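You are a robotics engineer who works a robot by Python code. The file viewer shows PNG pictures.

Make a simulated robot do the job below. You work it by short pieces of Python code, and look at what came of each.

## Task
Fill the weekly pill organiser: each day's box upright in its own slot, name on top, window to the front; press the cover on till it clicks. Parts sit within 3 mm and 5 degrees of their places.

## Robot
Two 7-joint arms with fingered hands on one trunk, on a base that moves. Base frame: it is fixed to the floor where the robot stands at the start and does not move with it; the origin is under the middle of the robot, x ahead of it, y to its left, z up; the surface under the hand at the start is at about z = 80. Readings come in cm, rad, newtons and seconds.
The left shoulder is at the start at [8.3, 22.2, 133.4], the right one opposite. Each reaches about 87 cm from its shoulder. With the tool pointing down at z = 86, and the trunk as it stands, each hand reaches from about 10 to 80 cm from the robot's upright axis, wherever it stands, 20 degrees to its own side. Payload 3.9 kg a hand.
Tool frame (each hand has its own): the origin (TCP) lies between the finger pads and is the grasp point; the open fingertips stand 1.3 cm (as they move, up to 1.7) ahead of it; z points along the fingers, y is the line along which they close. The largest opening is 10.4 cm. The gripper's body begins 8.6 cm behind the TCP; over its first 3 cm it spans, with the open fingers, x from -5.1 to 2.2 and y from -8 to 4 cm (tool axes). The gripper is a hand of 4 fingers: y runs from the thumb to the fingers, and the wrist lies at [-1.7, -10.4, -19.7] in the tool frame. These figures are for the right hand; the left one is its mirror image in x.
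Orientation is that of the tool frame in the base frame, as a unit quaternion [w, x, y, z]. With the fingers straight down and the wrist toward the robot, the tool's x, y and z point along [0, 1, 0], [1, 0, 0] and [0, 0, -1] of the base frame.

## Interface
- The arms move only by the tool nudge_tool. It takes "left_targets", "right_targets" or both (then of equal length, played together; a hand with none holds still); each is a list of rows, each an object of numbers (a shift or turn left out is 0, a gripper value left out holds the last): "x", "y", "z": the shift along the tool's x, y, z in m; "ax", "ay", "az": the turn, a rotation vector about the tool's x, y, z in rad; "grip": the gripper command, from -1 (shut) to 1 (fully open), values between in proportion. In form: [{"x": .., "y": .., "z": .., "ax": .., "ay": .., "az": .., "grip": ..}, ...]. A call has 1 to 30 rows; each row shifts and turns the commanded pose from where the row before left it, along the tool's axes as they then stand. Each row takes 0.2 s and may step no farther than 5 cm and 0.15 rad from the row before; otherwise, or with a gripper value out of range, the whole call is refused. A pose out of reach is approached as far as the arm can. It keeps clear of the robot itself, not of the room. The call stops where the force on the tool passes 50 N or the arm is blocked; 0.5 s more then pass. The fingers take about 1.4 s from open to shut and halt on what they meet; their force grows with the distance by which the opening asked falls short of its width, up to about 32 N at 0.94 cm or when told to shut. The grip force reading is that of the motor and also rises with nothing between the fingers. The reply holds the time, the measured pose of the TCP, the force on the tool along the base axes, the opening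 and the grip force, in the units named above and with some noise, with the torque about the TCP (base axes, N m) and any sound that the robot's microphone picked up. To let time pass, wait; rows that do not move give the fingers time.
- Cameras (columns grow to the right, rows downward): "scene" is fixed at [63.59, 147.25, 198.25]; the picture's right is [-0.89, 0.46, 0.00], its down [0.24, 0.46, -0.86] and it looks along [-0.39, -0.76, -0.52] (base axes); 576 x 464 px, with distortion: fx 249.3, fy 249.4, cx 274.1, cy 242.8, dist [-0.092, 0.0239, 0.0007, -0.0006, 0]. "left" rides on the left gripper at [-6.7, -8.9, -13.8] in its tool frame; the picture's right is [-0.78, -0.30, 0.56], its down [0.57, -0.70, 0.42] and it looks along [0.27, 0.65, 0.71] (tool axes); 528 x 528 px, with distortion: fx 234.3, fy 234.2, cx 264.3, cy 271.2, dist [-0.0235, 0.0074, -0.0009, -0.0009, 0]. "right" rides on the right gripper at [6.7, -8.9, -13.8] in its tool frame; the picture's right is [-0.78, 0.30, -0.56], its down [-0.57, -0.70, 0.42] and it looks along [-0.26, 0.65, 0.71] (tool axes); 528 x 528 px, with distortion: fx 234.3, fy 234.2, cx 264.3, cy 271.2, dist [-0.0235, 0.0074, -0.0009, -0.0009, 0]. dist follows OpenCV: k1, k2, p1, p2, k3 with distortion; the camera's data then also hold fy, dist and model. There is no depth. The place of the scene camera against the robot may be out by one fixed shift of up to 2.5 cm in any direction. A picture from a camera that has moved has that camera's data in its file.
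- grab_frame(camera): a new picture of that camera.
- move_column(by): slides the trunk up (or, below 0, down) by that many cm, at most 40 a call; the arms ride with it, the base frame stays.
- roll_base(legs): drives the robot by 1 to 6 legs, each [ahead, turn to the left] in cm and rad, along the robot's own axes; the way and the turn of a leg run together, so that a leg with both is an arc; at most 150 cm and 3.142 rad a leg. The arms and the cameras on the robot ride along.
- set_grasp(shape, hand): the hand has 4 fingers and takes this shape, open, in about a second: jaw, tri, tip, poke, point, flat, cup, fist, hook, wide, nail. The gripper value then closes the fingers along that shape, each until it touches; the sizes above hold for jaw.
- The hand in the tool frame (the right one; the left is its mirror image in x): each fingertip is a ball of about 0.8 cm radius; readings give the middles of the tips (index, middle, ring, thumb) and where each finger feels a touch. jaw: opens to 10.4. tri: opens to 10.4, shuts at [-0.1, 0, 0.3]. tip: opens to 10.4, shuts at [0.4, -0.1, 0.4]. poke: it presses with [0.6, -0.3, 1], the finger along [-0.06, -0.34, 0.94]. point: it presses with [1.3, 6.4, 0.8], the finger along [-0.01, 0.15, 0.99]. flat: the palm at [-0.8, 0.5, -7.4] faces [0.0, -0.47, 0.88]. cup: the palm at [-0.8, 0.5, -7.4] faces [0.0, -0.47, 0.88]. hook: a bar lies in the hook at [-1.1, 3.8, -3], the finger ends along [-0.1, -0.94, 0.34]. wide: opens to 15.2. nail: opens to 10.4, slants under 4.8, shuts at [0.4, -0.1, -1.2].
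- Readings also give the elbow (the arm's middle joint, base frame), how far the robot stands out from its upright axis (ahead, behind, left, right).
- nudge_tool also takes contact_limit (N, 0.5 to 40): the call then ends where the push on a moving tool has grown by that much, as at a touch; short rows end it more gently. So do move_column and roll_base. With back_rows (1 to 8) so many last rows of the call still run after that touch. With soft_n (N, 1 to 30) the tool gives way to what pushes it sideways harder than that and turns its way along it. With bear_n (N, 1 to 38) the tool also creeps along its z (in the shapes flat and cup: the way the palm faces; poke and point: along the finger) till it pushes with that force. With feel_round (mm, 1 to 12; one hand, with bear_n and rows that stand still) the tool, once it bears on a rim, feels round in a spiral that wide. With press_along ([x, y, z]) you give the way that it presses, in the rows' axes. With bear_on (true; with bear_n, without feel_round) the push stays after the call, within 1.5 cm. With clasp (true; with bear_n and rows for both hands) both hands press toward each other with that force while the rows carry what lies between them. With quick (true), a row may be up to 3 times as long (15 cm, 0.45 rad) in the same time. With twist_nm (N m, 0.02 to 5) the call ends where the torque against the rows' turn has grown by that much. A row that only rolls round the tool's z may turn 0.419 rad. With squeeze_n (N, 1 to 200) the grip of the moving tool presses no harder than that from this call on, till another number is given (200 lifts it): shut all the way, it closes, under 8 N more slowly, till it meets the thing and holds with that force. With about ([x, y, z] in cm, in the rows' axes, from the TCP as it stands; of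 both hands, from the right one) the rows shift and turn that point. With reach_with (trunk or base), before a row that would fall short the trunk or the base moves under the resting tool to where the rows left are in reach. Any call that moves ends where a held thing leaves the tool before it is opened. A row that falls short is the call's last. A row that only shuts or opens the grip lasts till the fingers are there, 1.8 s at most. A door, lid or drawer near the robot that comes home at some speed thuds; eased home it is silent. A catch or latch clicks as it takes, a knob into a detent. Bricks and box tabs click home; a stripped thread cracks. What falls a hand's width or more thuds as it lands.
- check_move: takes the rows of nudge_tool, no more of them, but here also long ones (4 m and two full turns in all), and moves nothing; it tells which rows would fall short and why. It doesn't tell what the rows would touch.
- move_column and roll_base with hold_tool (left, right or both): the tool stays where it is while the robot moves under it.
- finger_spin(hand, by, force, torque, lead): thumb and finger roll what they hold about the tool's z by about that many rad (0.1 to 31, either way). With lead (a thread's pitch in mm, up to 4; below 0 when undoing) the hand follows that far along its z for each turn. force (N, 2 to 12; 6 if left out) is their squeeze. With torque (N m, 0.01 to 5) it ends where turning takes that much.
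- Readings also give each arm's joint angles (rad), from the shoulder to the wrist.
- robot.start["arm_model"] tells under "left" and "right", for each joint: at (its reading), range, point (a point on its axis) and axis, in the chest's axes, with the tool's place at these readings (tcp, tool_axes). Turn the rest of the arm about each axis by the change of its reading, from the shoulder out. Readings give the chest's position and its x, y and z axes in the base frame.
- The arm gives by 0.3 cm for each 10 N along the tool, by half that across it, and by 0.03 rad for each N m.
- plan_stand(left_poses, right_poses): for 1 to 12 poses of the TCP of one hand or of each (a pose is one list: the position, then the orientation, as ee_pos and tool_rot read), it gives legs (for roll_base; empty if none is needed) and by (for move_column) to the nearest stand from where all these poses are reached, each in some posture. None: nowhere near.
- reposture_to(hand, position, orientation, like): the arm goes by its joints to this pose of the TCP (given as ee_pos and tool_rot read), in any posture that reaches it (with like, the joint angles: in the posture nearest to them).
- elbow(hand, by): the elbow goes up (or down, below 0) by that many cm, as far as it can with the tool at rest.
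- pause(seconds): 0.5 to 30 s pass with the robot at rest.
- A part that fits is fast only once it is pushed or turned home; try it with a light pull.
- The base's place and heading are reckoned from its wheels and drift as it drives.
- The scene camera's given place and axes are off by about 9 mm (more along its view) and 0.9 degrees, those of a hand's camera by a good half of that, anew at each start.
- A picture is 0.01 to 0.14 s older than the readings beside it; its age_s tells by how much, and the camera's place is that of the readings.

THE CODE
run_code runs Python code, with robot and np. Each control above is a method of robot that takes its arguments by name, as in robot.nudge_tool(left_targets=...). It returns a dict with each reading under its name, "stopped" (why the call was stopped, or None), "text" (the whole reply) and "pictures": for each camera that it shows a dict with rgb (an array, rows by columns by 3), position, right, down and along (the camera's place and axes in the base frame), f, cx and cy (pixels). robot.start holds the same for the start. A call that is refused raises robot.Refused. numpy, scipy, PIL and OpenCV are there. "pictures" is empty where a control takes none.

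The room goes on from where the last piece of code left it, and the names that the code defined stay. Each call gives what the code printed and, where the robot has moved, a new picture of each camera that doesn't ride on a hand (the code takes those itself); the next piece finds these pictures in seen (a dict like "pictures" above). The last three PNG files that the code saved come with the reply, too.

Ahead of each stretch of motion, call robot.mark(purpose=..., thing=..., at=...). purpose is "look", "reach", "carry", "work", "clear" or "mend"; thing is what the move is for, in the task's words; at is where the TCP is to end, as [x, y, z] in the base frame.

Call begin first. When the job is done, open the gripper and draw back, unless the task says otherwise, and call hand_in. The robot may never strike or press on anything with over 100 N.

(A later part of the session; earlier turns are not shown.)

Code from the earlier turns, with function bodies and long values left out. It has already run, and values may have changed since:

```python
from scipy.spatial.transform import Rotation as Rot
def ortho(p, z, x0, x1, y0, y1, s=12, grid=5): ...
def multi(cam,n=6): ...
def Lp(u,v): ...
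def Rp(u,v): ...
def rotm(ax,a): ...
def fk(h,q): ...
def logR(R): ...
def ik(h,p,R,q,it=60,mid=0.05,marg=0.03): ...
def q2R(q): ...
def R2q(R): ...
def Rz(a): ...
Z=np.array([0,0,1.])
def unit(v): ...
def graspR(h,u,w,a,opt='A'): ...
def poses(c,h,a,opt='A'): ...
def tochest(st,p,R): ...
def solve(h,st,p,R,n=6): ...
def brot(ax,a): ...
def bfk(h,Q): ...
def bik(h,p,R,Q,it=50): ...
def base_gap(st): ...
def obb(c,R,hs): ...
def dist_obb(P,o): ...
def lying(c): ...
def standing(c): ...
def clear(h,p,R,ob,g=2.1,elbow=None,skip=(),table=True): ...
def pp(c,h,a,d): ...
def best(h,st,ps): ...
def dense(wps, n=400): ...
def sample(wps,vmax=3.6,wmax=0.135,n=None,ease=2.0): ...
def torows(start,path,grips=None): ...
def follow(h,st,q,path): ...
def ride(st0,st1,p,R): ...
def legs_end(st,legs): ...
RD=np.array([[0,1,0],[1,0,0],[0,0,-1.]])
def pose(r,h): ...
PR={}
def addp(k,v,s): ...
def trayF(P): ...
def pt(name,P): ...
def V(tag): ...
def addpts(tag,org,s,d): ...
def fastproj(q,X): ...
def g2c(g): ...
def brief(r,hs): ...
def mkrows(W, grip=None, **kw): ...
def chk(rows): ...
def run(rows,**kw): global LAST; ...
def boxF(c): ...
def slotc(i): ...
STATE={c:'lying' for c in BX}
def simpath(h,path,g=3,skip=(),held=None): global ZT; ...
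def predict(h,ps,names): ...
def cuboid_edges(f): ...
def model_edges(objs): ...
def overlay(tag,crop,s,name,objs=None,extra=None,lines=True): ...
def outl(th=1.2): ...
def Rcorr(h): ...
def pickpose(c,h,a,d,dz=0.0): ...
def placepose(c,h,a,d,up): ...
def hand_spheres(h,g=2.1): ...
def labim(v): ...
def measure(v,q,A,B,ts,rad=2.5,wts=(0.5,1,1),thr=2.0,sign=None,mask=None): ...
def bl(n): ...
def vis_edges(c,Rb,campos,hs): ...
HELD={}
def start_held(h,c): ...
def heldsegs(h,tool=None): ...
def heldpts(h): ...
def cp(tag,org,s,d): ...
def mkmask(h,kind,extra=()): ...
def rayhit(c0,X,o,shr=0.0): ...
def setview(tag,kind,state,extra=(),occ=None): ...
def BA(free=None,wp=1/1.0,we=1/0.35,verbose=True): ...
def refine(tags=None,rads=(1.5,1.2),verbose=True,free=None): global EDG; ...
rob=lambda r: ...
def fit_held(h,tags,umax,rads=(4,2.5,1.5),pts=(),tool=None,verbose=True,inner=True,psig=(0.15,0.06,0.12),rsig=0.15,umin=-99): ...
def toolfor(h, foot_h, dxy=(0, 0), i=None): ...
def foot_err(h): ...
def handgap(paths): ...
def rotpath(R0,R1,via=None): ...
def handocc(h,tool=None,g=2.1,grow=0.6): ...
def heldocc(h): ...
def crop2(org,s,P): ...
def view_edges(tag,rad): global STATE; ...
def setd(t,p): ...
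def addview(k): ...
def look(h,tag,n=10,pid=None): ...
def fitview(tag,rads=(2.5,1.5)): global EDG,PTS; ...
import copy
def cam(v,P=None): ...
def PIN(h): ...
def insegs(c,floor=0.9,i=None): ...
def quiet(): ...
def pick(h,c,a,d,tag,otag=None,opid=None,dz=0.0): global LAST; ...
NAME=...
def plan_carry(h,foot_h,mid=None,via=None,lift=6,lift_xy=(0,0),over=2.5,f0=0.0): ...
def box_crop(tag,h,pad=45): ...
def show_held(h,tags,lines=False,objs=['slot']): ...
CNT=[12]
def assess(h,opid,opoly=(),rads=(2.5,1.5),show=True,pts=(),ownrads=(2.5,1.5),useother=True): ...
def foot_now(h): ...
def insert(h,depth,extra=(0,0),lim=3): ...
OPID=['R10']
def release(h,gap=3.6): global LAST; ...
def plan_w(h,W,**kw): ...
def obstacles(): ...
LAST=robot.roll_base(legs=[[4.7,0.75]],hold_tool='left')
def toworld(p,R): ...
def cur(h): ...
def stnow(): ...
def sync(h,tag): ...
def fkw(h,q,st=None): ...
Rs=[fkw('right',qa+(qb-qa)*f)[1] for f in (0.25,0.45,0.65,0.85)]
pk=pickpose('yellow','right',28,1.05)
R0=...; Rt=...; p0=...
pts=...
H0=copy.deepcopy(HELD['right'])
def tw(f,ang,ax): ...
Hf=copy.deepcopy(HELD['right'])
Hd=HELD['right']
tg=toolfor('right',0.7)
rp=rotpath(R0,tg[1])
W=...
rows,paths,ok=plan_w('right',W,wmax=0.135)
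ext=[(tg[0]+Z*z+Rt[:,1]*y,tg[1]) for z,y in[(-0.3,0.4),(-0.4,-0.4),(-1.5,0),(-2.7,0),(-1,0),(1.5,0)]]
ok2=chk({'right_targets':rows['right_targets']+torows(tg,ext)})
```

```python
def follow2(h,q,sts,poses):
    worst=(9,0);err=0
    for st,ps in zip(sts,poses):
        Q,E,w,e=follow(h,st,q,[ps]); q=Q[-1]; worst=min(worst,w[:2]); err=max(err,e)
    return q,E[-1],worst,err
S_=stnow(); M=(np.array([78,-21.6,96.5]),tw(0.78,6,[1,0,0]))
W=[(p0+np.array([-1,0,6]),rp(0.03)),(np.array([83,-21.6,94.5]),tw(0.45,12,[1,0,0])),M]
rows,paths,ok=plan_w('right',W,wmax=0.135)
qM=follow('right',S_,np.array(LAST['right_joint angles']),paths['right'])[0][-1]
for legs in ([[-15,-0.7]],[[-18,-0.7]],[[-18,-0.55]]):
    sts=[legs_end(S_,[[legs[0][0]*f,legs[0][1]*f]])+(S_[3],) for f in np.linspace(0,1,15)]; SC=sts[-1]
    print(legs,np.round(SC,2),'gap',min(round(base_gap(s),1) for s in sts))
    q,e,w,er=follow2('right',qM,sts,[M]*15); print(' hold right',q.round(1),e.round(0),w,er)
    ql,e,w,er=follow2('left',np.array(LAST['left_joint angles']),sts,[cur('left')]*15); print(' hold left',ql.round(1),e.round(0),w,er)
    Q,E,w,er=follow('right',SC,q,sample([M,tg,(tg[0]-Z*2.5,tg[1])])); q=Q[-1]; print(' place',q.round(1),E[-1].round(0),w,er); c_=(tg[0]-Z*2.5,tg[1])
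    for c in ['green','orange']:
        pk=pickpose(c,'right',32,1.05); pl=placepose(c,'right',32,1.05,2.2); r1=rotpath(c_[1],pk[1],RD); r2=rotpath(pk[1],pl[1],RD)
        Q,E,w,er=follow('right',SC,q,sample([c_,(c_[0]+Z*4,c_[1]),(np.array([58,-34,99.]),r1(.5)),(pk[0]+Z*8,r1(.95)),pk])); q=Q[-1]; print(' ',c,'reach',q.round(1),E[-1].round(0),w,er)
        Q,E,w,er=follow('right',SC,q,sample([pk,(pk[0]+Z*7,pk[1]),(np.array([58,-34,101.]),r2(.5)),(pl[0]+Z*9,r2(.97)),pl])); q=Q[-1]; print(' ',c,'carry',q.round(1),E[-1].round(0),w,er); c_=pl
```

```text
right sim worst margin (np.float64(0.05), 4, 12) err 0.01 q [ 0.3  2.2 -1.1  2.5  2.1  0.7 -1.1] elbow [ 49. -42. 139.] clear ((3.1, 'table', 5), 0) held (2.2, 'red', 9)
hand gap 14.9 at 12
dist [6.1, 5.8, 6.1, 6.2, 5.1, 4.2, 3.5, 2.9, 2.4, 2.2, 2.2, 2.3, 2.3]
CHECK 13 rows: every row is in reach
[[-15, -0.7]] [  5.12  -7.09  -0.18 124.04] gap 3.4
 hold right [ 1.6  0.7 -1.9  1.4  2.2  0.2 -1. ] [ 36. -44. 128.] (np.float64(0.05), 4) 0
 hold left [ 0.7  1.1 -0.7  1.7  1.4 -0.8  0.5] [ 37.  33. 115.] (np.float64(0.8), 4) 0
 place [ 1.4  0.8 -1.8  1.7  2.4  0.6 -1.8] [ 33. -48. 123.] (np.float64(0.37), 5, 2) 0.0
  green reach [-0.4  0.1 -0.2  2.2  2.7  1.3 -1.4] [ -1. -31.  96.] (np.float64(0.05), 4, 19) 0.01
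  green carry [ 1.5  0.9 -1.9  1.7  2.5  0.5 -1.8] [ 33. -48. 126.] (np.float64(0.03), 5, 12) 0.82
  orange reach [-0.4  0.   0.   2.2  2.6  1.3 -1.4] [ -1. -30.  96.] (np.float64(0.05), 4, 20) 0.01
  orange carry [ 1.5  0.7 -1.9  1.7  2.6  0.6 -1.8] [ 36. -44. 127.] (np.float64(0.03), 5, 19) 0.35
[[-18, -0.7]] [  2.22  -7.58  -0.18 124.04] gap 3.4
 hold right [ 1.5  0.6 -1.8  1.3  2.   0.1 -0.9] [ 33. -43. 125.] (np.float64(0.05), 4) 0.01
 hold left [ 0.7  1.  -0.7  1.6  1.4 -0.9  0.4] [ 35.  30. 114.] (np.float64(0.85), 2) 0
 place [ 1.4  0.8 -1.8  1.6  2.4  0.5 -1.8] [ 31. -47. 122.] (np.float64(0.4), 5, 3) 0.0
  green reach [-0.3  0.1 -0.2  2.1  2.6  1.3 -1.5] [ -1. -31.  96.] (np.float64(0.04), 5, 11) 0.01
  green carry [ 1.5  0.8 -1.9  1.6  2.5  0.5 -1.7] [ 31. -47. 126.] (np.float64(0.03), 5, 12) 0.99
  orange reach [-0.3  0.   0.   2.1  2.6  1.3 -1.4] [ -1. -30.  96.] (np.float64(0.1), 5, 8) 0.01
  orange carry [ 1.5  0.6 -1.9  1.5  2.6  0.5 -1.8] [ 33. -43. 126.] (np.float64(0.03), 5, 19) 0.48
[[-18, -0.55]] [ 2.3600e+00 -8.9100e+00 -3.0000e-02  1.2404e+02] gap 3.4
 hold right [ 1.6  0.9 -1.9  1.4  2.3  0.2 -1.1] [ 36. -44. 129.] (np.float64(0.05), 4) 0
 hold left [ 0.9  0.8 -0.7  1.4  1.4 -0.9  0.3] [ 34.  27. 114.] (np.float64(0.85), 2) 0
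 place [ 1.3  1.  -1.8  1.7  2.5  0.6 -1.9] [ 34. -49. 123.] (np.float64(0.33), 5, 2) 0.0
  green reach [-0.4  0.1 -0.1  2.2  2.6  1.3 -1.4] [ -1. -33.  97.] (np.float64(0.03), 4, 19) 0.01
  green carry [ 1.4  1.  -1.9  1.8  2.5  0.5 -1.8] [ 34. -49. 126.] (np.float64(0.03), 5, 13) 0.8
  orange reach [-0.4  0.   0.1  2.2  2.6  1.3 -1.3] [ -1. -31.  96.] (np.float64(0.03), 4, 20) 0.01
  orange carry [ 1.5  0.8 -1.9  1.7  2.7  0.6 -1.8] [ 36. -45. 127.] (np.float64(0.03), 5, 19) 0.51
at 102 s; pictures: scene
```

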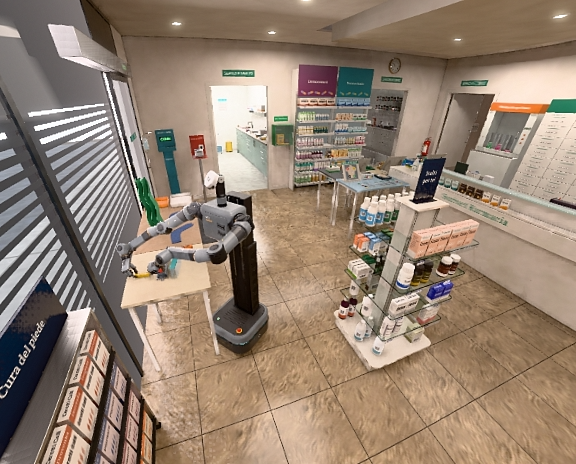

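```python
M=(np.array([80,-21.8,96.]),tw(0.66,8,[1,0,0]))
W=[(p0+np.array([-1,0,6]),rp(0.03)),M]
rows,paths,ok=plan_w('right',W,wmax=0.135)
qM=follow('right',S_,np.array(LAST['right_joint angles']),paths['right'])[0][-1]
for legs in ([[-15,-0.7]],[[-17,-0.72]]):
    sts=[legs_end(S_,[[legs[0][0]*f,legs[0][1]*f]])+(S_[3],) for f in np.linspace(0,1,15)]; SC=sts[-1]
    q,e,w,er=follow2('right',qM,sts,[M]*15); print(legs,np.round(SC,2),' hold right',q.round(1),e.round(0),w,er)
    Q,E,w,er=follow('right',SC,q,sample([M,(tg[0]+Rt[:,0]*3+Z*1.3,rp(0.97)),tg,(tg[0]-Z*2.5,tg[1])])); q=Q[-1]; print(' place',q.round(1),E[-1].round(0),w,er)
print(clear('right',*M,obstacles(),2,np.array([45,-42,130.])))
```

```text
right sim worst margin (np.float64(0.17), 4, 10) err 0.01 q [ 0.5  2.2 -1.3  2.3  1.9  0.5 -0.8] elbow [ 48. -43. 138.] clear ((3.3, 'table', 5), 0) held (2.5, 'red', 9)
hand gap 15.7 at 10
dist [6.0, 5.8, 6.2, 6.0, 4.9, 4.1, 3.5, 3.0, 2.7, 2.5, 2.5]
CHECK 11 rows: every row is in reach
[[-15, -0.7]] [  5.12  -7.09  -0.18 124.04]  hold right [ 1.1  0.6 -1.1  1.2  1.6 -0.4 -0.9] [ 34. -44. 116.] (np.float64(0.17), 4) 0.01
 place [ 0.4  0.5 -0.8  1.6  0.2 -0.2 -0.6] [ 20. -44. 101.] (np.float64(0.85), 4, 5) 0.0
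[[-17, -0.72]] [  3.18  -7.25  -0.2  124.04]  hold right [ 1.1  0.4 -0.9  1.   1.6 -0.5 -1.1] [ 33. -41. 115.] (np.float64(0.17), 4) 0.01
 place [ 0.5  0.4 -0.8  1.5  0.3 -0.2 -0.7] [ 20. -43. 101.] (np.float64(0.82), 2, 0) 0.0
[(7.5, 'pink', 5), (7.9, 'blue', 6), (8.7, 'red', 0)]
at 102 s; pictures: scene
```

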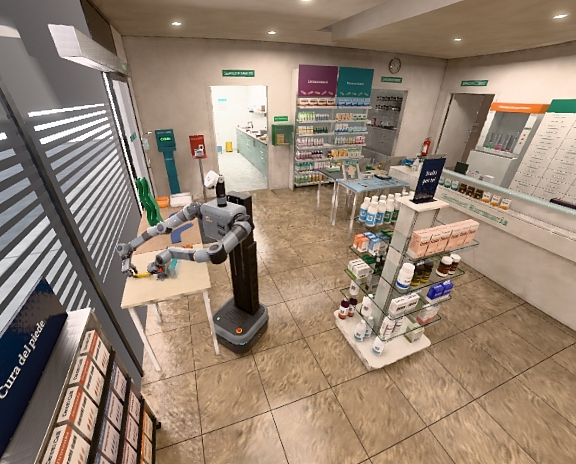

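```python
M=(np.array([81,-21.8,97.]),tw(0.66,8,[1,0,0]))
rows,paths,ok=plan_w('right',[(p0+np.array([-1,0,6]),rp(0.03)),M],wmax=0.135)
if ok:
    robot.mark(purpose='carry',thing=NAME['yellow']+' to its slot',at=tg[0].round(1).tolist())
    run(rows)
    if not LAST['stopped']:
        LAST=robot.roll_base(legs=[[-16,-0.72]],hold_tool='both'); brief(LAST,['left','right']); print(LAST['robot x, y, heading'])
        STAND=3
        for i,s in enumerate([0.6,0.6,0.015]): addp(f'st3_{i}',PR[f'st2_{i}'],s)
        look('left','L32'); look('right','R32'); sync('right','R32')
        overlay('L32',(230,100,528,400),3,'left.png',lines=False,objs=['slot','cover','plate'],extra=heldsegs('right')); overlay('R32',(0,100,400,500),3,'right.png',lines=False,objs=['slot','cover','plate'],extra=heldsegs('right'))
```

```text
right sim worst margin (np.float64(0.18), 4, 10) err 0.01 q [ 0.5  2.2 -1.3  2.3  1.9  0.4 -0.7] elbow [ 48. -43. 138.] clear ((3.3, 'table', 5), 0) held (3.3, 'red', 9)
hand gap 16.0 at 10
dist [6.0, 5.8, 6.3, 6.1, 5.3, 4.6, 4.0, 3.6, 3.4, 3.3, 3.3]
CHECK 11 rows: every row is in reach
t 105.2 stopped: None
  right pos [81.15, -21.64, 97.18] F [0.3, -0.8, -0.4] gap 1.73 gf 12.7 tips [0.82, 1.49, 0.33] [-0.17, -1.62, 0.21] q [0.78, 2.18, -1.54, 2.34, 1.9, 0.35, -0.76] elb [47.2, -44.23, 137.25]
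  > right_touch: [[0.7, 1.1, 0.38], -, -, [0.1, -1.01, 0.32]]
  > right joints allow a turn about the tool's z of: [0.873, -0.175]
t 107.0 stopped: None
  left pos [72.33, 1.04, 96.93] F [-0.1, 0.1, -0.3] gap 4.33 gf 0.0 tips [-0.84, 2.97, 0.31] [0.05, -3.09, 0.36] q [1.34, 0.59, -1.43, 1.66, 1.42, -0.61, 0.67] elb [39.75, 35.47, 121.36]
  right pos [81.31, -21.53, 97.14] F [0.5, -1.2, -0.6] gap 1.69 gf 12.4 tips [0.82, 1.49, 0.33] [0.11, -1.72, 0.27] q [0.81, 1.97, -1.35, 2.2, 2.31, 0.18, -1.13] elb [45.82, -47.94, 133.78]
  > right_touch: [[0.69, 1.17, 0.38], -, -, [0.2, -1.06, 0.3]]
  > cut short: leg 1
[17.68, -5.55, 0.414]
at 107 s; pictures: scene, left.png, right.png
```

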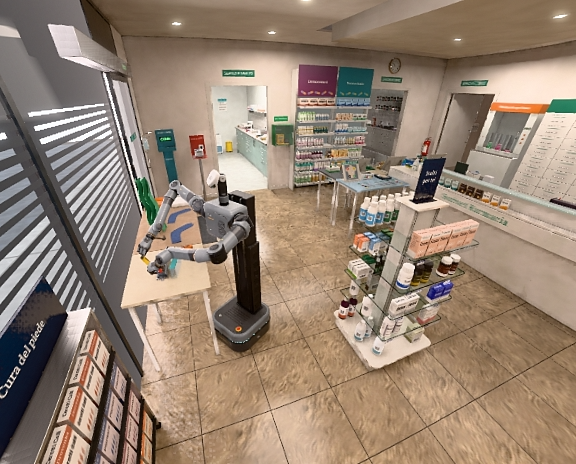

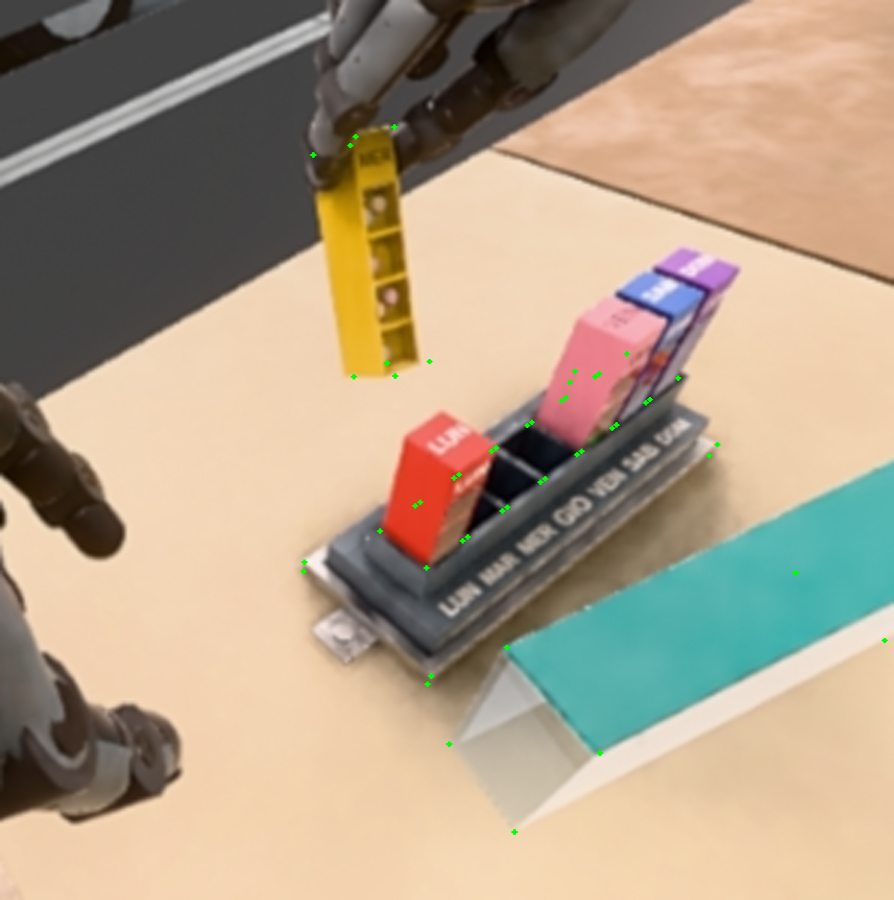

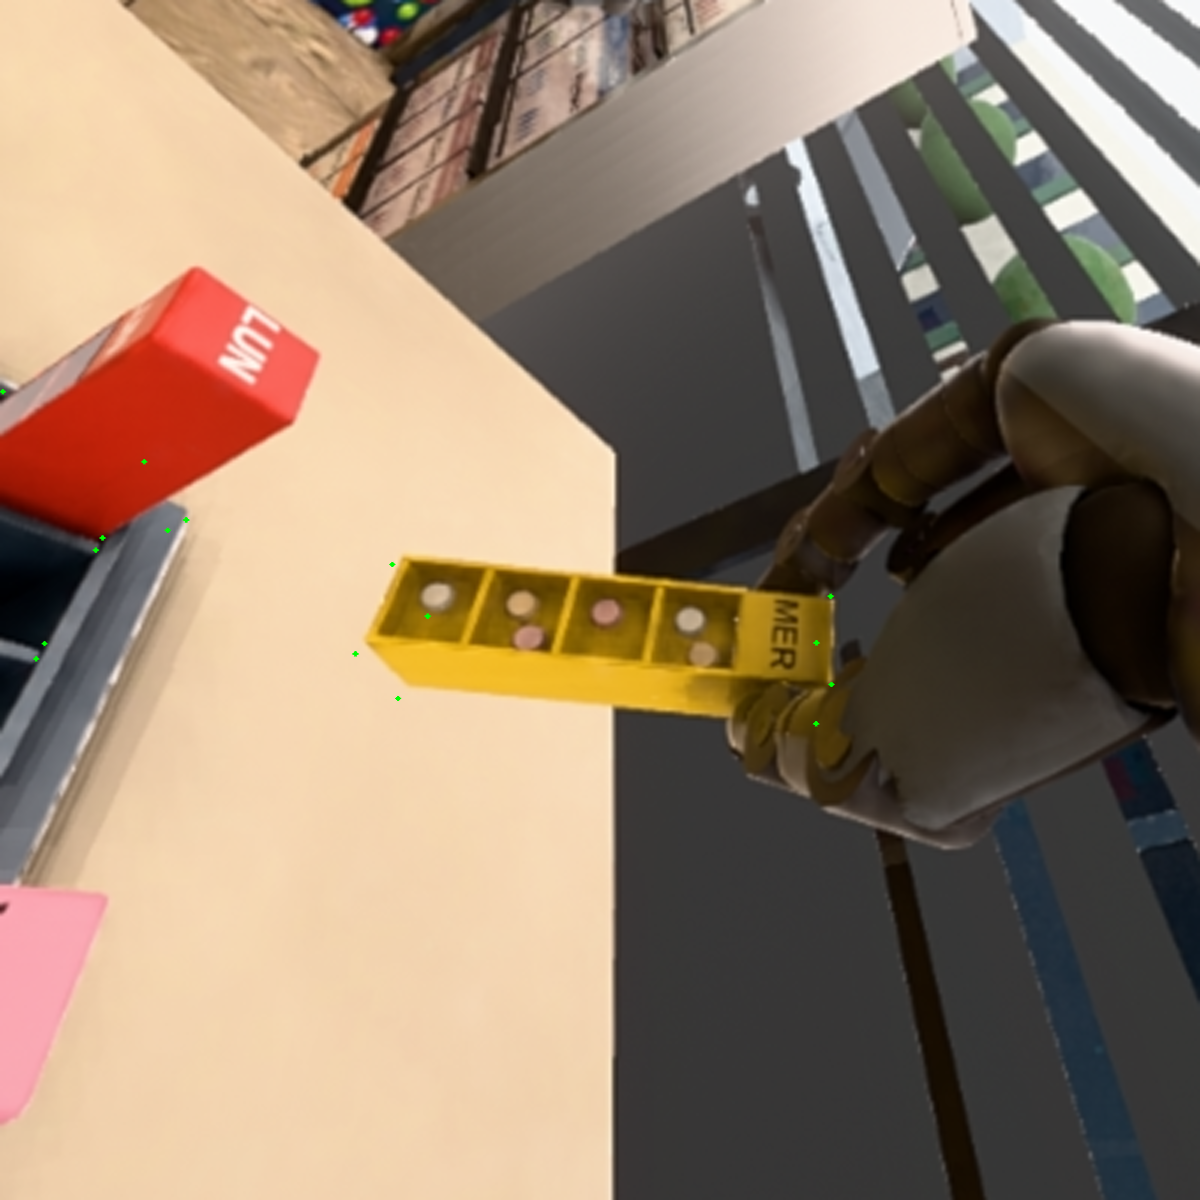

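```python
setview('L32','mid',STATE,occ=heldocc('right')+handocc('right')); setview('R32','shut',STATE,occ=[obb(o[0],o[1],o[2]+0.6) for o in heldocc('right')])
refine(['L32','R32'],rads=(2,1.3),verbose=False,free=[f'st3_{i}' for i in range(3)]+[f'v{t}_{i}' for t in('L32','R32') for i in range(6)]); print([round(PR[f'st3_{i}'],4) for i in range(3)])
sync('right','R32'); T=np.array(LAST['right_fingertips']); HELD['right']['pinT']=(T[0]+T[3])/2
pts=cp('R32',(0,100),3,{(-1,1,1):(402,556),(-1,-1,1):(365,640),(-1,-1,0):(409,685),(1,1,1):(832,597)})+cp('L32',(230,100),3,{(-1,1,0):(345,376),(-1,1,1):(385,375),(-1,-1,1):(420,363)})
V('R32')['hmask']=mkmask('right','shut'); V('L32')['hmask']=mkmask('left','mid',[crop2((230,100),3,[(300,0),(650,0),(450,185),(300,195)])])
fit_held('right',['R32','L32'],99,rads=(0,1.5,1.2),pts=pts,psig=(.3,.15,.2))
tg=toolfor('right',0.7); p0,R0=cur('right'); rp=rotpath(R0,tg[1]); o,Rt=trayF(PR)
rows,paths,ok=plan_w('right',[(tg[0]+Rt[:,0]*4+Z*1.3,rp(0.9)),tg],wmax=0.12,vmax=3)
ext=[(tg[0]+Z*z+Rt[:,1]*y,tg[1]) for z,y in[(-0.3,0.4),(-0.4,-0.4),(-1.5,0),(-2.7,0),(-1,0),(1.5,0),(3,0)]]
ok2=chk({'right_targets':rows['right_targets']+torows(tg,ext)})
```

```text
[-0.1101, -0.0739, -0.0047]
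fit [('R32', 40, -0.26), ('R32', 12, -0.21), ('R32', 24, -0.24), ('R32', 8, -0.23), ('R32', 8, -0.33), ('R32', 45, -0.33), ('L32', 4, 0.25), ('L32', 22, 0.55), ('L32', 5, -0.05), ('L32', 24, -0.09), ('L32', 23, -0.48)] 
 dx [ 0.06  0.09 -0.16] drot deg [ 0.1  0.3 -1.7] pin [ 3.72 -0.14  0.22] pin0 [ 4.    0.   -0.06]
right sim worst margin (np.float64(0.03), 1, 7) err 0.01 q [-1.1  2.   0.2  2.5  2.3  1.  -1.8] elbow [ 47. -46. 133.] clear ((3.0, 'cover', 24), 6) held (0.7, 'tray', 7)
hand gap 14.4 at 4
dist [3.7, 4.1, 4.3, 4.1, 3.0, 1.7, 0.9, 0.7]
CHECK 8 rows: every row is in reach
CHECK 15 rows: every row is in reach
at 107 s; pictures: scene
```

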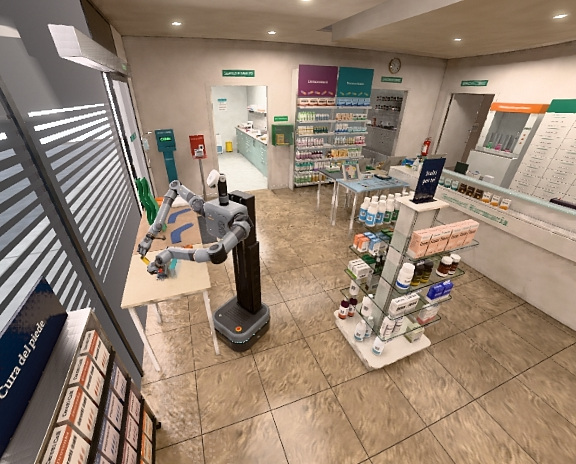

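```python
robot.mark(purpose='carry',thing=NAME['yellow']+' to its slot',at=tg[0].round(1).tolist())
run(rows); CNT[0]=32; OPID[0]='L32'; assess('right','L32',rads=(3,2,1.5))
```

```text
t 111.2 stopped: None
  right pos [70.68, -20.82, 94.83] F [0.6, -0.8, -0.5] gap 1.66 gf 12.1 tips [0.82, 1.49, 0.33] [-0.1, -1.65, 0.41] q [-0.48, 1.93, -0.39, 2.53, 2.26, 0.97, -1.83] elb [45.48, -48.56, 132.55]
  > right_touch: [[0.79, 1.13, 0.39], -, -, [0.03, -1.06, 0.23]]
  > right joints allow a turn about the tool's z of: [3.665, -0.175]
R33 edges 42 view corr [ 0.072 -0.083  0.041 -0.002 -0.001 -0.001]
foot-slot (tray axes) [-0.05 -0.17  0.87] tilt deg [-0.2  0.   0.1]
fit [('R33', 41, -0.34), ('R33', 12, -0.05), ('R33', 54, 1.07), ('R33', 5, 0.06), ('R33', 6, -0.72), ('R33', 45, 0.14), ('L33', 4, -0.1), ('L33', 15, -0.12), ('L33', 4, -0.9), ('L33', 6, -0.09), ('L33', 19, -0.19), ('L33', 1, 1.21), ('L33', 18, -0.59), ('L33', 6, 0.28), ('L33', 6, -0.41)] 
 dx [ 0.01 -0.03 -0.02] drot deg [ 0.  -0.2  2.1] pin [ 3.78 -0.11  0.12] pin0 [ 4.    0.   -0.06]
foot-slot (tray axes) [ 0.   -0.52  0.88] tilt deg [-2.3 -0.2  0.1]
R33 crop (75, 244, 322, 385) 4
L33 crop (341, 137, 486, 306) 6
at 111 s; pictures: scene, right.png, left.png
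```

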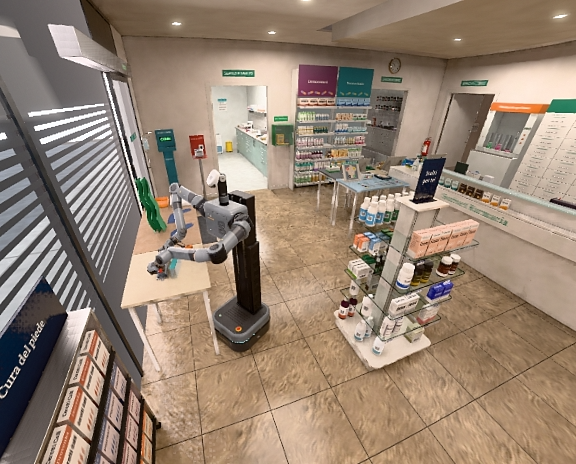

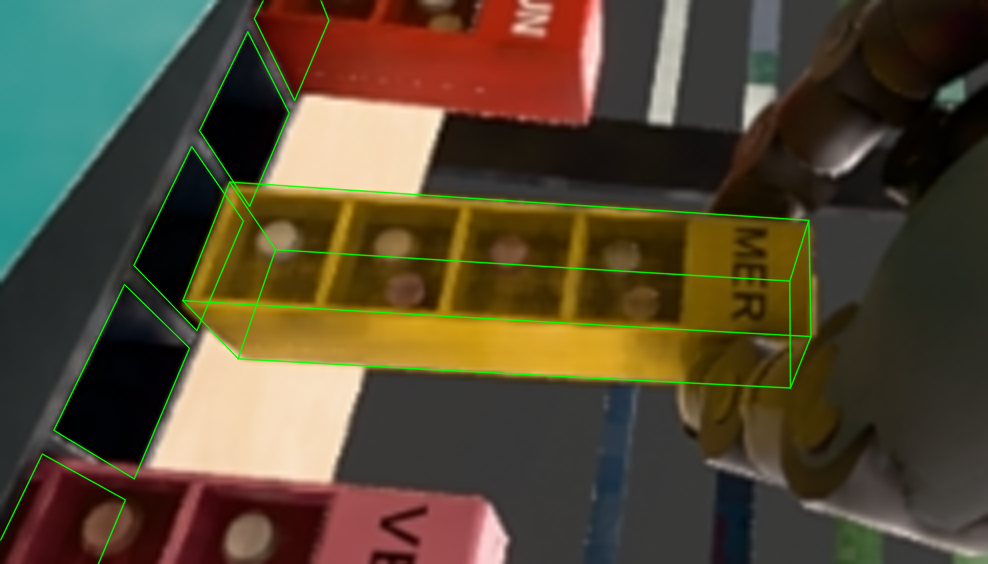

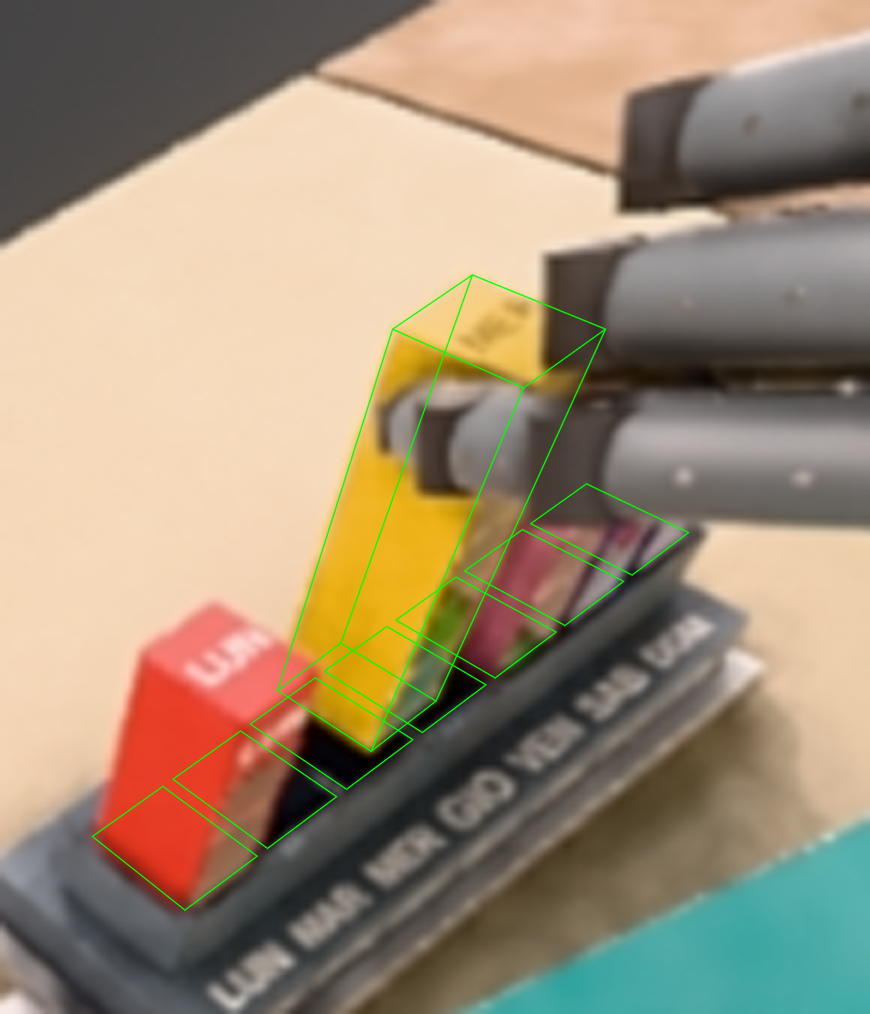

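```python
tg=toolfor('right',0.35)
rows,paths=mkrows({'right':[tg]},vmax=0.4,wmax=0.025)
if chk(rows):
    run(rows,contact_limit=3); assess('right','L32')
```

```text
CHECK 4 rows: every row is in reach
t 112.4 stopped: None
  right pos [70.73, -20.67, 94.34] F [0.3, -0.4, 0.5] gap 1.66 gf 12.2 tips [0.82, 1.49, 0.33] [-0.1, -1.65, 0.41] q [-0.74, 1.81, -0.14, 2.49, 2.21, 0.91, -1.85] elb [43.89, -49.68, 129.56]
  > right_touch: [[0.7, 1.07, 0.39], -, -, [0.09, -1.11, 0.29]]
  > right joints allow a turn about the tool's z of: [3.665, -0.873]
R34 edges 28 view corr [ 0.02  -0.013  0.001 -0.    -0.001 -0.   ]
foot-slot (tray axes) [ 0.04 -0.07  0.23] tilt deg [-0.1 -0.1 -0.2]
fit [('R34', 41, -0.39), ('R34', 12, 0.18), ('R34', 48, -0.22), ('R34', 7, -0.18), ('R34', 9, -0.3), ('R34', 46, 0.03), ('L34', 5, -0.28), ('L34', 15, 0.16), ('L34', 4, -1.25), ('L34', 6, 0.28), ('L34', 13, -0.42), ('L34', 1, 1.24), ('L34', 19, -0.3), ('L34', 5, 0.7), ('L34', 6, -0.1)] 
 dx [0.01 0.03 0.06] drot deg [ 0.9 -0.3  0.5] pin [ 3.77 -0.14  0.06] pin0 [ 4.    0.   -0.06]
foot-slot (tray axes) [ 0.02 -0.11  0.24] tilt deg [-0.5 -0.4  0.6]
R34 crop (75, 244, 322, 384) 4
L34 crop (338, 142, 482, 310) 6
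at 112 s; pictures: scene, right.png, left.png
```

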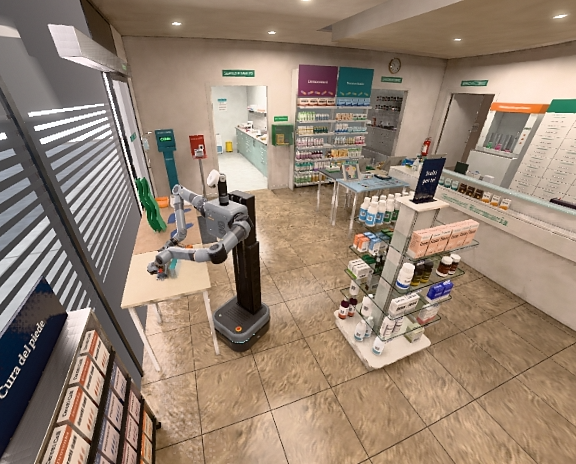

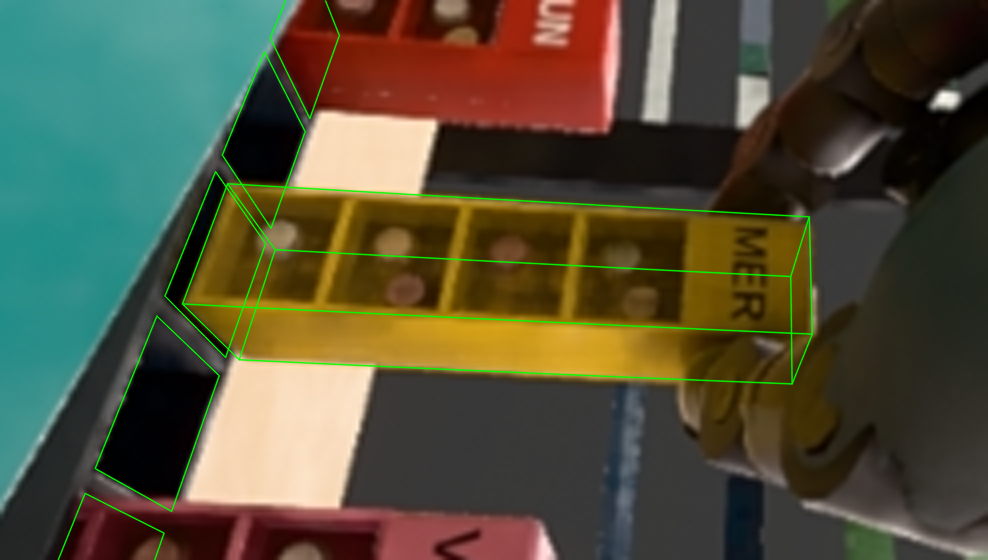

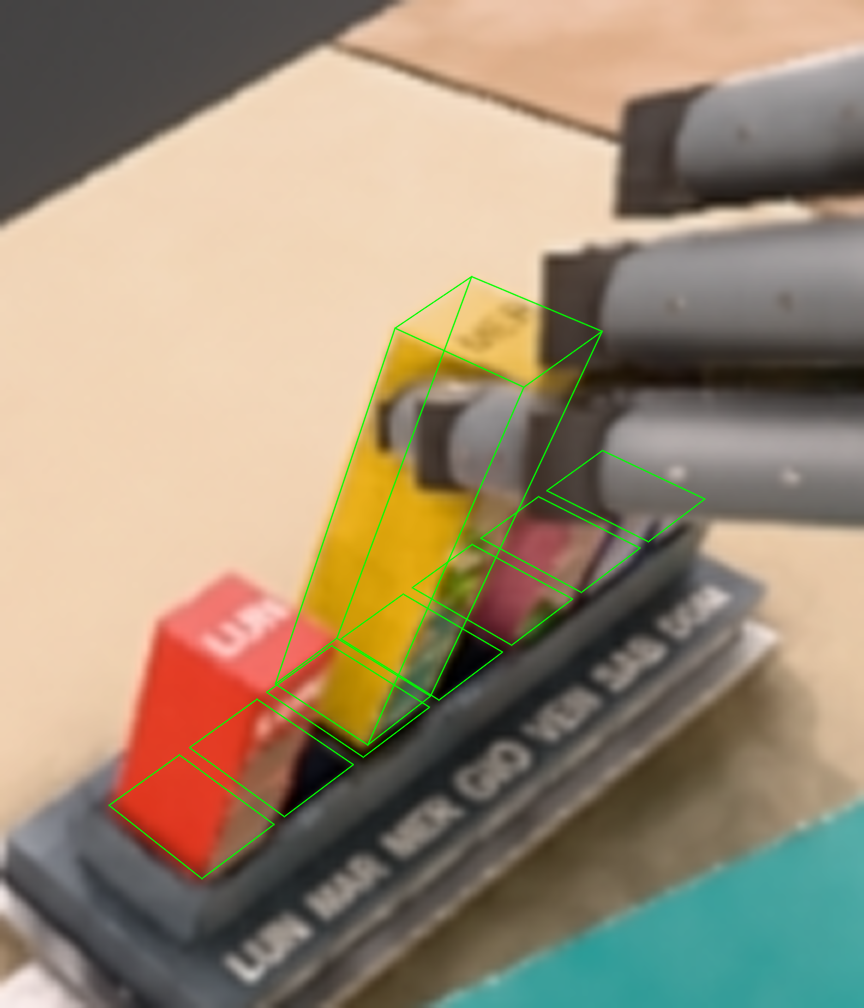

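```python
insert('right',1.7,(0,-0.02))
```

```text
end clearance [(0.9, 'cover', 24), (1.3, 'pink', 5), (1.7, 'red', 0)]
t 114.5 stopped: None
  right pos [70.76, -20.57, 92.43] F [-0.4, -1.2, -0.2] gap 1.74 gf 12.0 tips [0.82, 1.49, 0.33] [0.01, -1.62, 0.26] q [-0.66, 1.66, -0.23, 2.45, 2.15, 0.82, -1.93] elb [41.6, -50.92, 125.76]
  > right_touch: [[0.7, 1.08, 0.37], -, -, [0.21, -1.12, 0.35]]
  > right joints allow a turn about the tool's z of: [3.665, -1.047]
foot-slot (tray axes) [-0.04  0.08 -1.68] tilt deg [-0.5 -0.4  0.6]
R35 crop (75, 244, 322, 384) 4
L35 crop (334, 157, 475, 319) 7
at 114 s; pictures: scene, right.png, left.png
```

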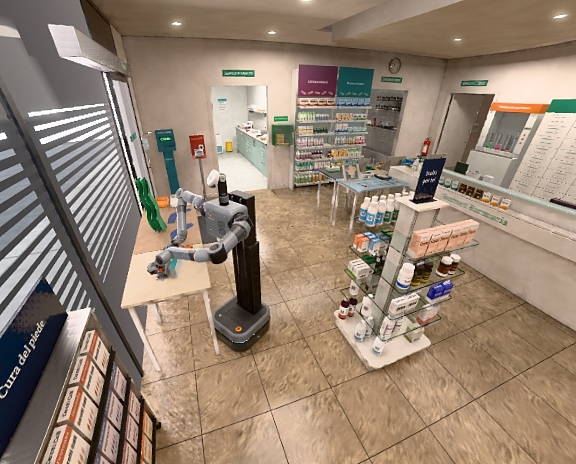

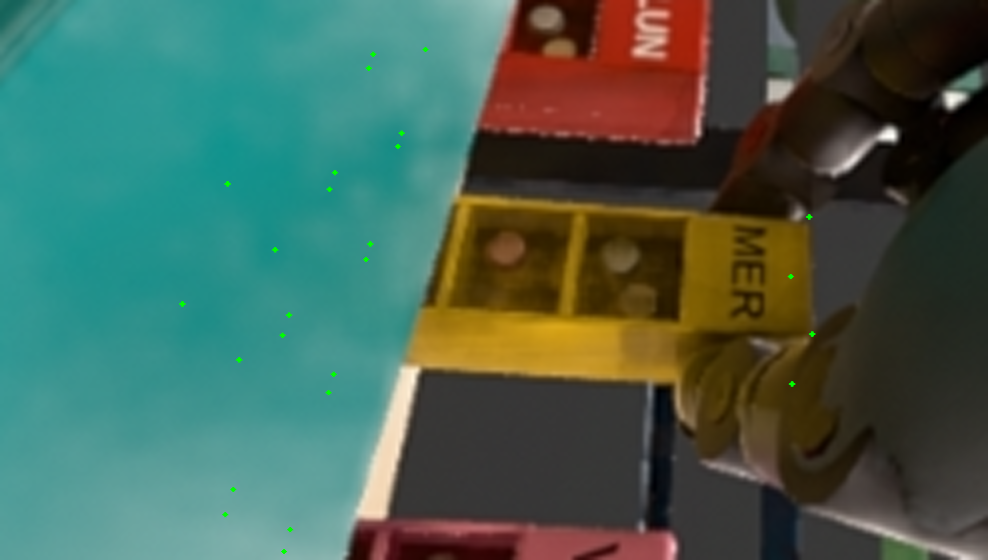

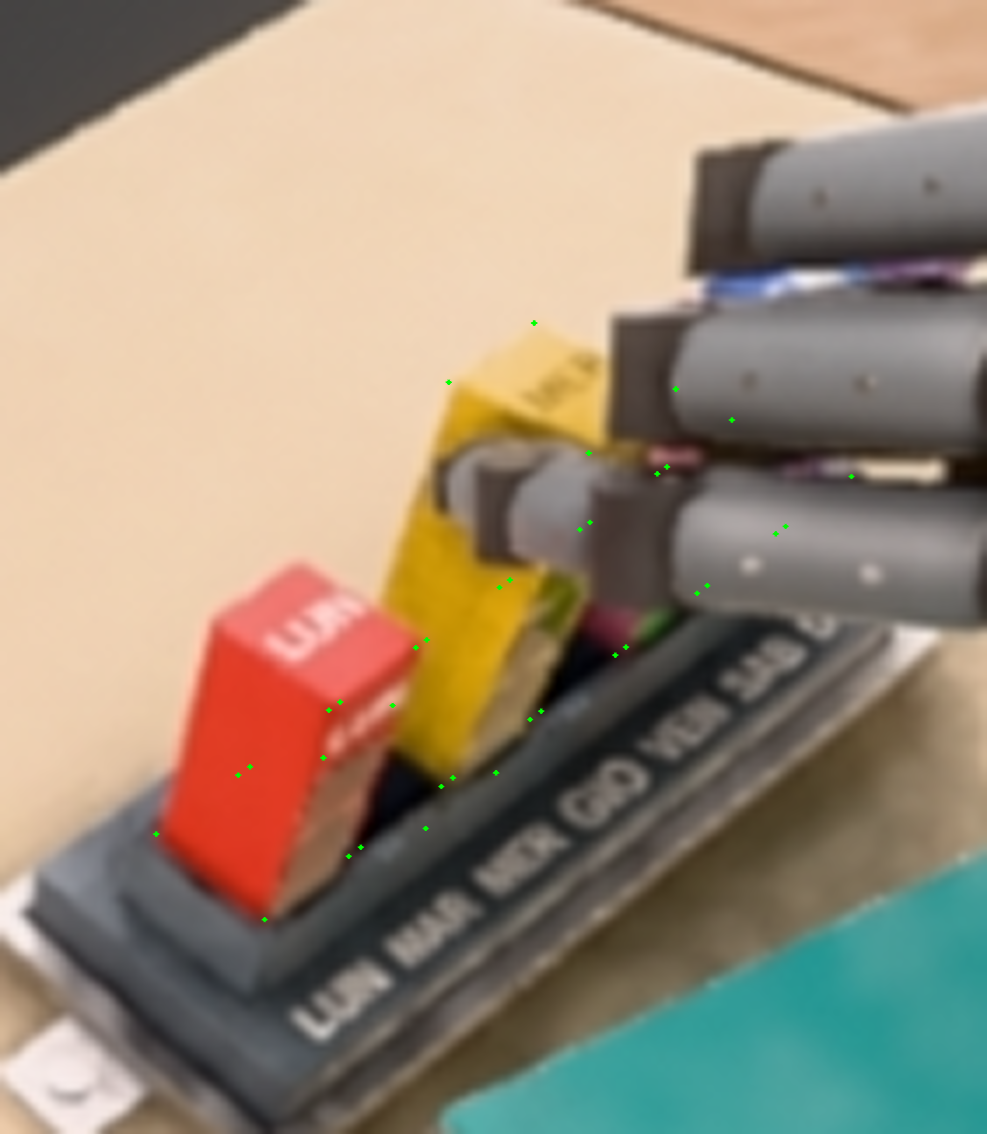

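```python
release('right',3.4); look('left','L36',4,pid='L32')
overlay('L36',(334,157,475,319),7,'left.png',objs=[],extra=insegs('yellow'),lines=False)
S_=stnow(); q0=np.array(LAST['right_joint angles']); print(S_)
for legs,dz in [([[-14,-0.62]],6),([[-14,-0.72]],6),([[-16,-0.62]],8)]:
    S1=S_[:3]+(S_[3]+dz,); SC=legs_end(S1,legs)+(S1[3],); print(legs,dz,np.round(SC,2))
    for c in ['green','orange']:
        for nm_,ps in [('pick',pickpose(c,'right',32,1.05)),('pre',(lambda a:(a[0]+Z*7,a[1]))(pickpose(c,'right',32,1.05))),('place',placepose(c,'right',32,1.05,2.2))]:
            m,q,e=best('right',SC,ps); print('  ',c,nm_,round(m,2),q.round(1),e.round(0))
    ps=ride(S_,SC,*cur('right')); print('  ride to',ps[0].round(0),' left held',best('left',SC,cur('left'))[0].round(2))
```

```text
t 115.9 stopped: None
  right pos [70.76, -20.56, 92.44] F [0.2, 0.1, -0.8] gap 3.56 gf 0.1 tips [0.87, 2.46, 0.37] [0.0, -2.57, 0.3] q [-0.66, 1.66, -0.23, 2.45, 2.15, 0.82, -1.93] elb [41.6, -50.92, 125.76]
  > left_mean force: [-0.08, -0.08, -0.11]
  > right_mean force: [-0.17, -0.29, 0.13]
  > right joints allow a turn about the tool's z of: [3.665, -1.047]
(np.float64(17.561338658459235), np.float64(-5.6869711681962665), np.float64(0.4107467444341147), np.float64(124.04))
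[[-14, -0.62]] 6 [  3.85  -7.07  -0.21 130.04]
   green pick 0.49 [-0.3  0.1 -0.5  1.8 -0.8 -1.1  2.2] [ -1. -30. 102.]
   green pre 0.52 [-0.3  0.1 -0.5  2.  -0.7 -1.3  2. ] [ -1. -31. 102.]
   green place 0.93 [ 0.5  0.5 -1.   1.3 -0.1 -0.  -0.2] [ 21. -45. 109.]
   orange pick 0.45 [-0.3  0.  -0.3  1.7 -0.7 -1.2  2.2] [  0. -29. 102.]
   orange pre 0.51 [-0.3  0.1 -0.3  2.  -0.7 -1.4  2.1] [ -0. -31. 102.]
   orange place 0.98 [ 1.1  0.6 -1.5  1.1 -1.6 -0.2  2. ] [ 30. -45. 119.]
  ride to [ 38. -50.  98.]  left held 0.95
[[-14, -0.72]] 6 [  3.88  -6.38  -0.31 130.04]
   green pick 0.54 [-0.2  0.1 -0.6  1.7 -0.7 -1.2  2.2] [ -1. -31. 101.]
   green pre 0.51 [-0.2  0.1 -0.6  1.9 -0.7 -1.3  2. ] [ -1. -30. 101.]
   green place 0.84 [ 0.6  0.4 -1.1  1.2 -0.1  0.  -0.1] [ 20. -43. 110.]
   orange pick 0.45 [-0.2  0.1 -0.4  1.7 -0.7 -1.2  2.2] [  0. -29. 101.]
   orange pre 0.45 [-0.2  0.1 -0.4  1.9 -0.7 -1.4  2.1] [  0. -29. 101.]
   orange place 0.76 [ 1.2  0.5 -1.7  1.  -1.7 -0.3  2.2] [ 30. -43. 121.]
  ride to [ 34. -53.  98.]  left held 0.88
[[-16, -0.62]] 8 [  1.9   -7.27  -0.21 132.04]
   green pick 0.47 [-0.2  0.1 -0.5  1.6 -0.8 -1.1  2.2] [ -0. -30. 103.]
   green pre 0.5 [-0.2  0.1 -0.5  1.9 -0.7 -1.3  2.1] [ -1. -31. 103.]
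   green place 0.85 [ 0.6  0.4 -1.   1.2  0.2 -0.  -0.4] [ 20. -43. 111.]
   orange pick 0.46 [-0.2  0.1 -0.3  1.6 -0.7 -1.2  2.3] [  0. -31. 103.]
   orange pre 0.45 [-0.2  0.  -0.3  1.8 -0.7 -1.3  2.1] [ -0. -30. 103.]
   orange place 0.75 [ 1.1  0.5 -1.7  1.  -1.7 -0.3  2.3] [ 30. -42. 122.]
  ride to [ 36. -50. 100.]  left held 1.09
at 116 s; pictures: scene, left.png
```

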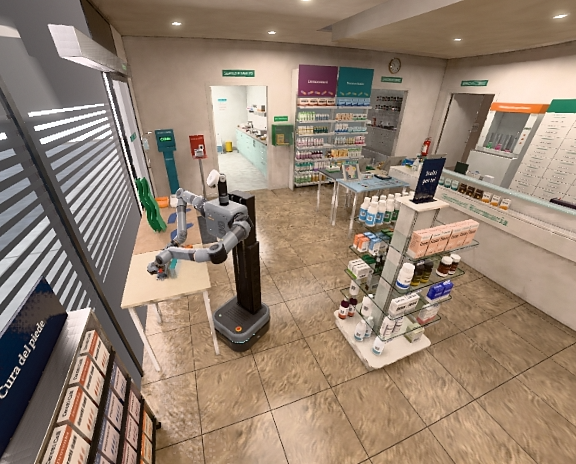

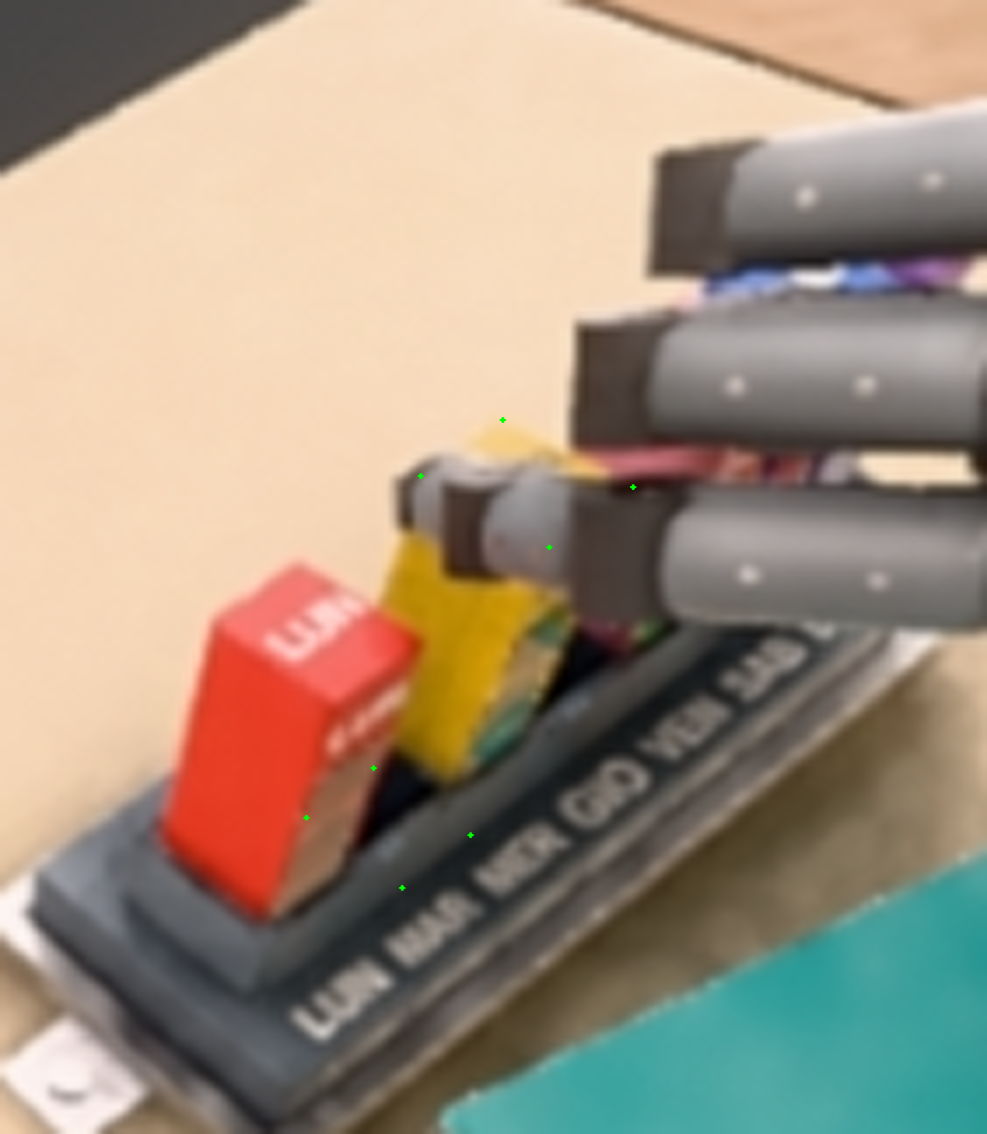

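```python
robot.mark(purpose='clear',thing=NAME['yellow'],at=[70.8,-20.6,98.4])
LAST=robot.move_column(by=6,hold_tool='left'); brief(LAST,['left','right'])
if not LAST['stopped'] and LAST['right_ee_pos'][2]>97:
    robot.mark(purpose='reach',thing=NAME['green'],at=[38,-50,98])
    LAST=robot.roll_base(legs=[[-14,-0.62]],hold_tool='left'); brief(LAST,['left','right']); print(LAST['robot x, y, heading'])
    STAND=4
    for i,s in enumerate([0.6,0.6,0.015]): addp(f'st4_{i}',PR[f'st3_{i}'],s)
    look('left','L37'); look('right','R37')
    overlay('L37',(230,100,528,400),3,'left.png',lines=False,objs=['slot','cover','plate','green']); overlay('R37',(0,100,400,500),3,'right.png',lines=False,objs=['slot','cover','plate','green','orange'])
```

```text
t 117.6 stopped: None
  left pos [72.28, 1.06, 96.89] F [-0.2, 0.1, -0.6] gap 4.33 gf 0.1 tips [-0.84, 2.97, 0.31] [0.05, -3.09, 0.36] q [1.25, 0.52, -1.48, 1.57, 1.36, -0.54, 0.63] elb [39.83, 34.92, 124.22]
  right pos [70.77, -20.51, 98.41] F [-0.4, -0.1, -0.5] gap 3.55 gf 0.0 tips [0.87, 2.46, 0.37] [0.0, -2.57, 0.3] q [-0.65, 1.65, -0.24, 2.45, 2.15, 0.82, -1.93] elb [41.63, -51.07, 132.07]
t 123.8 stopped: None
  left pos [72.65, 0.26, 97.02] F [0.4, 0.5, 0.0] gap 4.33 gf 0.0 tips [-0.84, 2.97, 0.31] [0.05, -3.09, 0.36] q [1.06, 1.2, -1.38, 1.6, 1.66, -0.43, 0.46] elb [39.69, 30.34, 128.13]
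  right pos [38.27, -50.5, 98.51] F [0.0, 0.0, -0.8] gap 3.55 gf 0.1 tips [0.87, 2.46, 0.37] [0.0, -2.57, 0.3] q [-0.66, 1.66, -0.23, 2.45, 2.16, 0.82, -1.93] elb [-3.38, -57.99, 132.01]
[3.94, -7.37, -0.217]
at 124 s; pictures: scene, left.png, right.png
```

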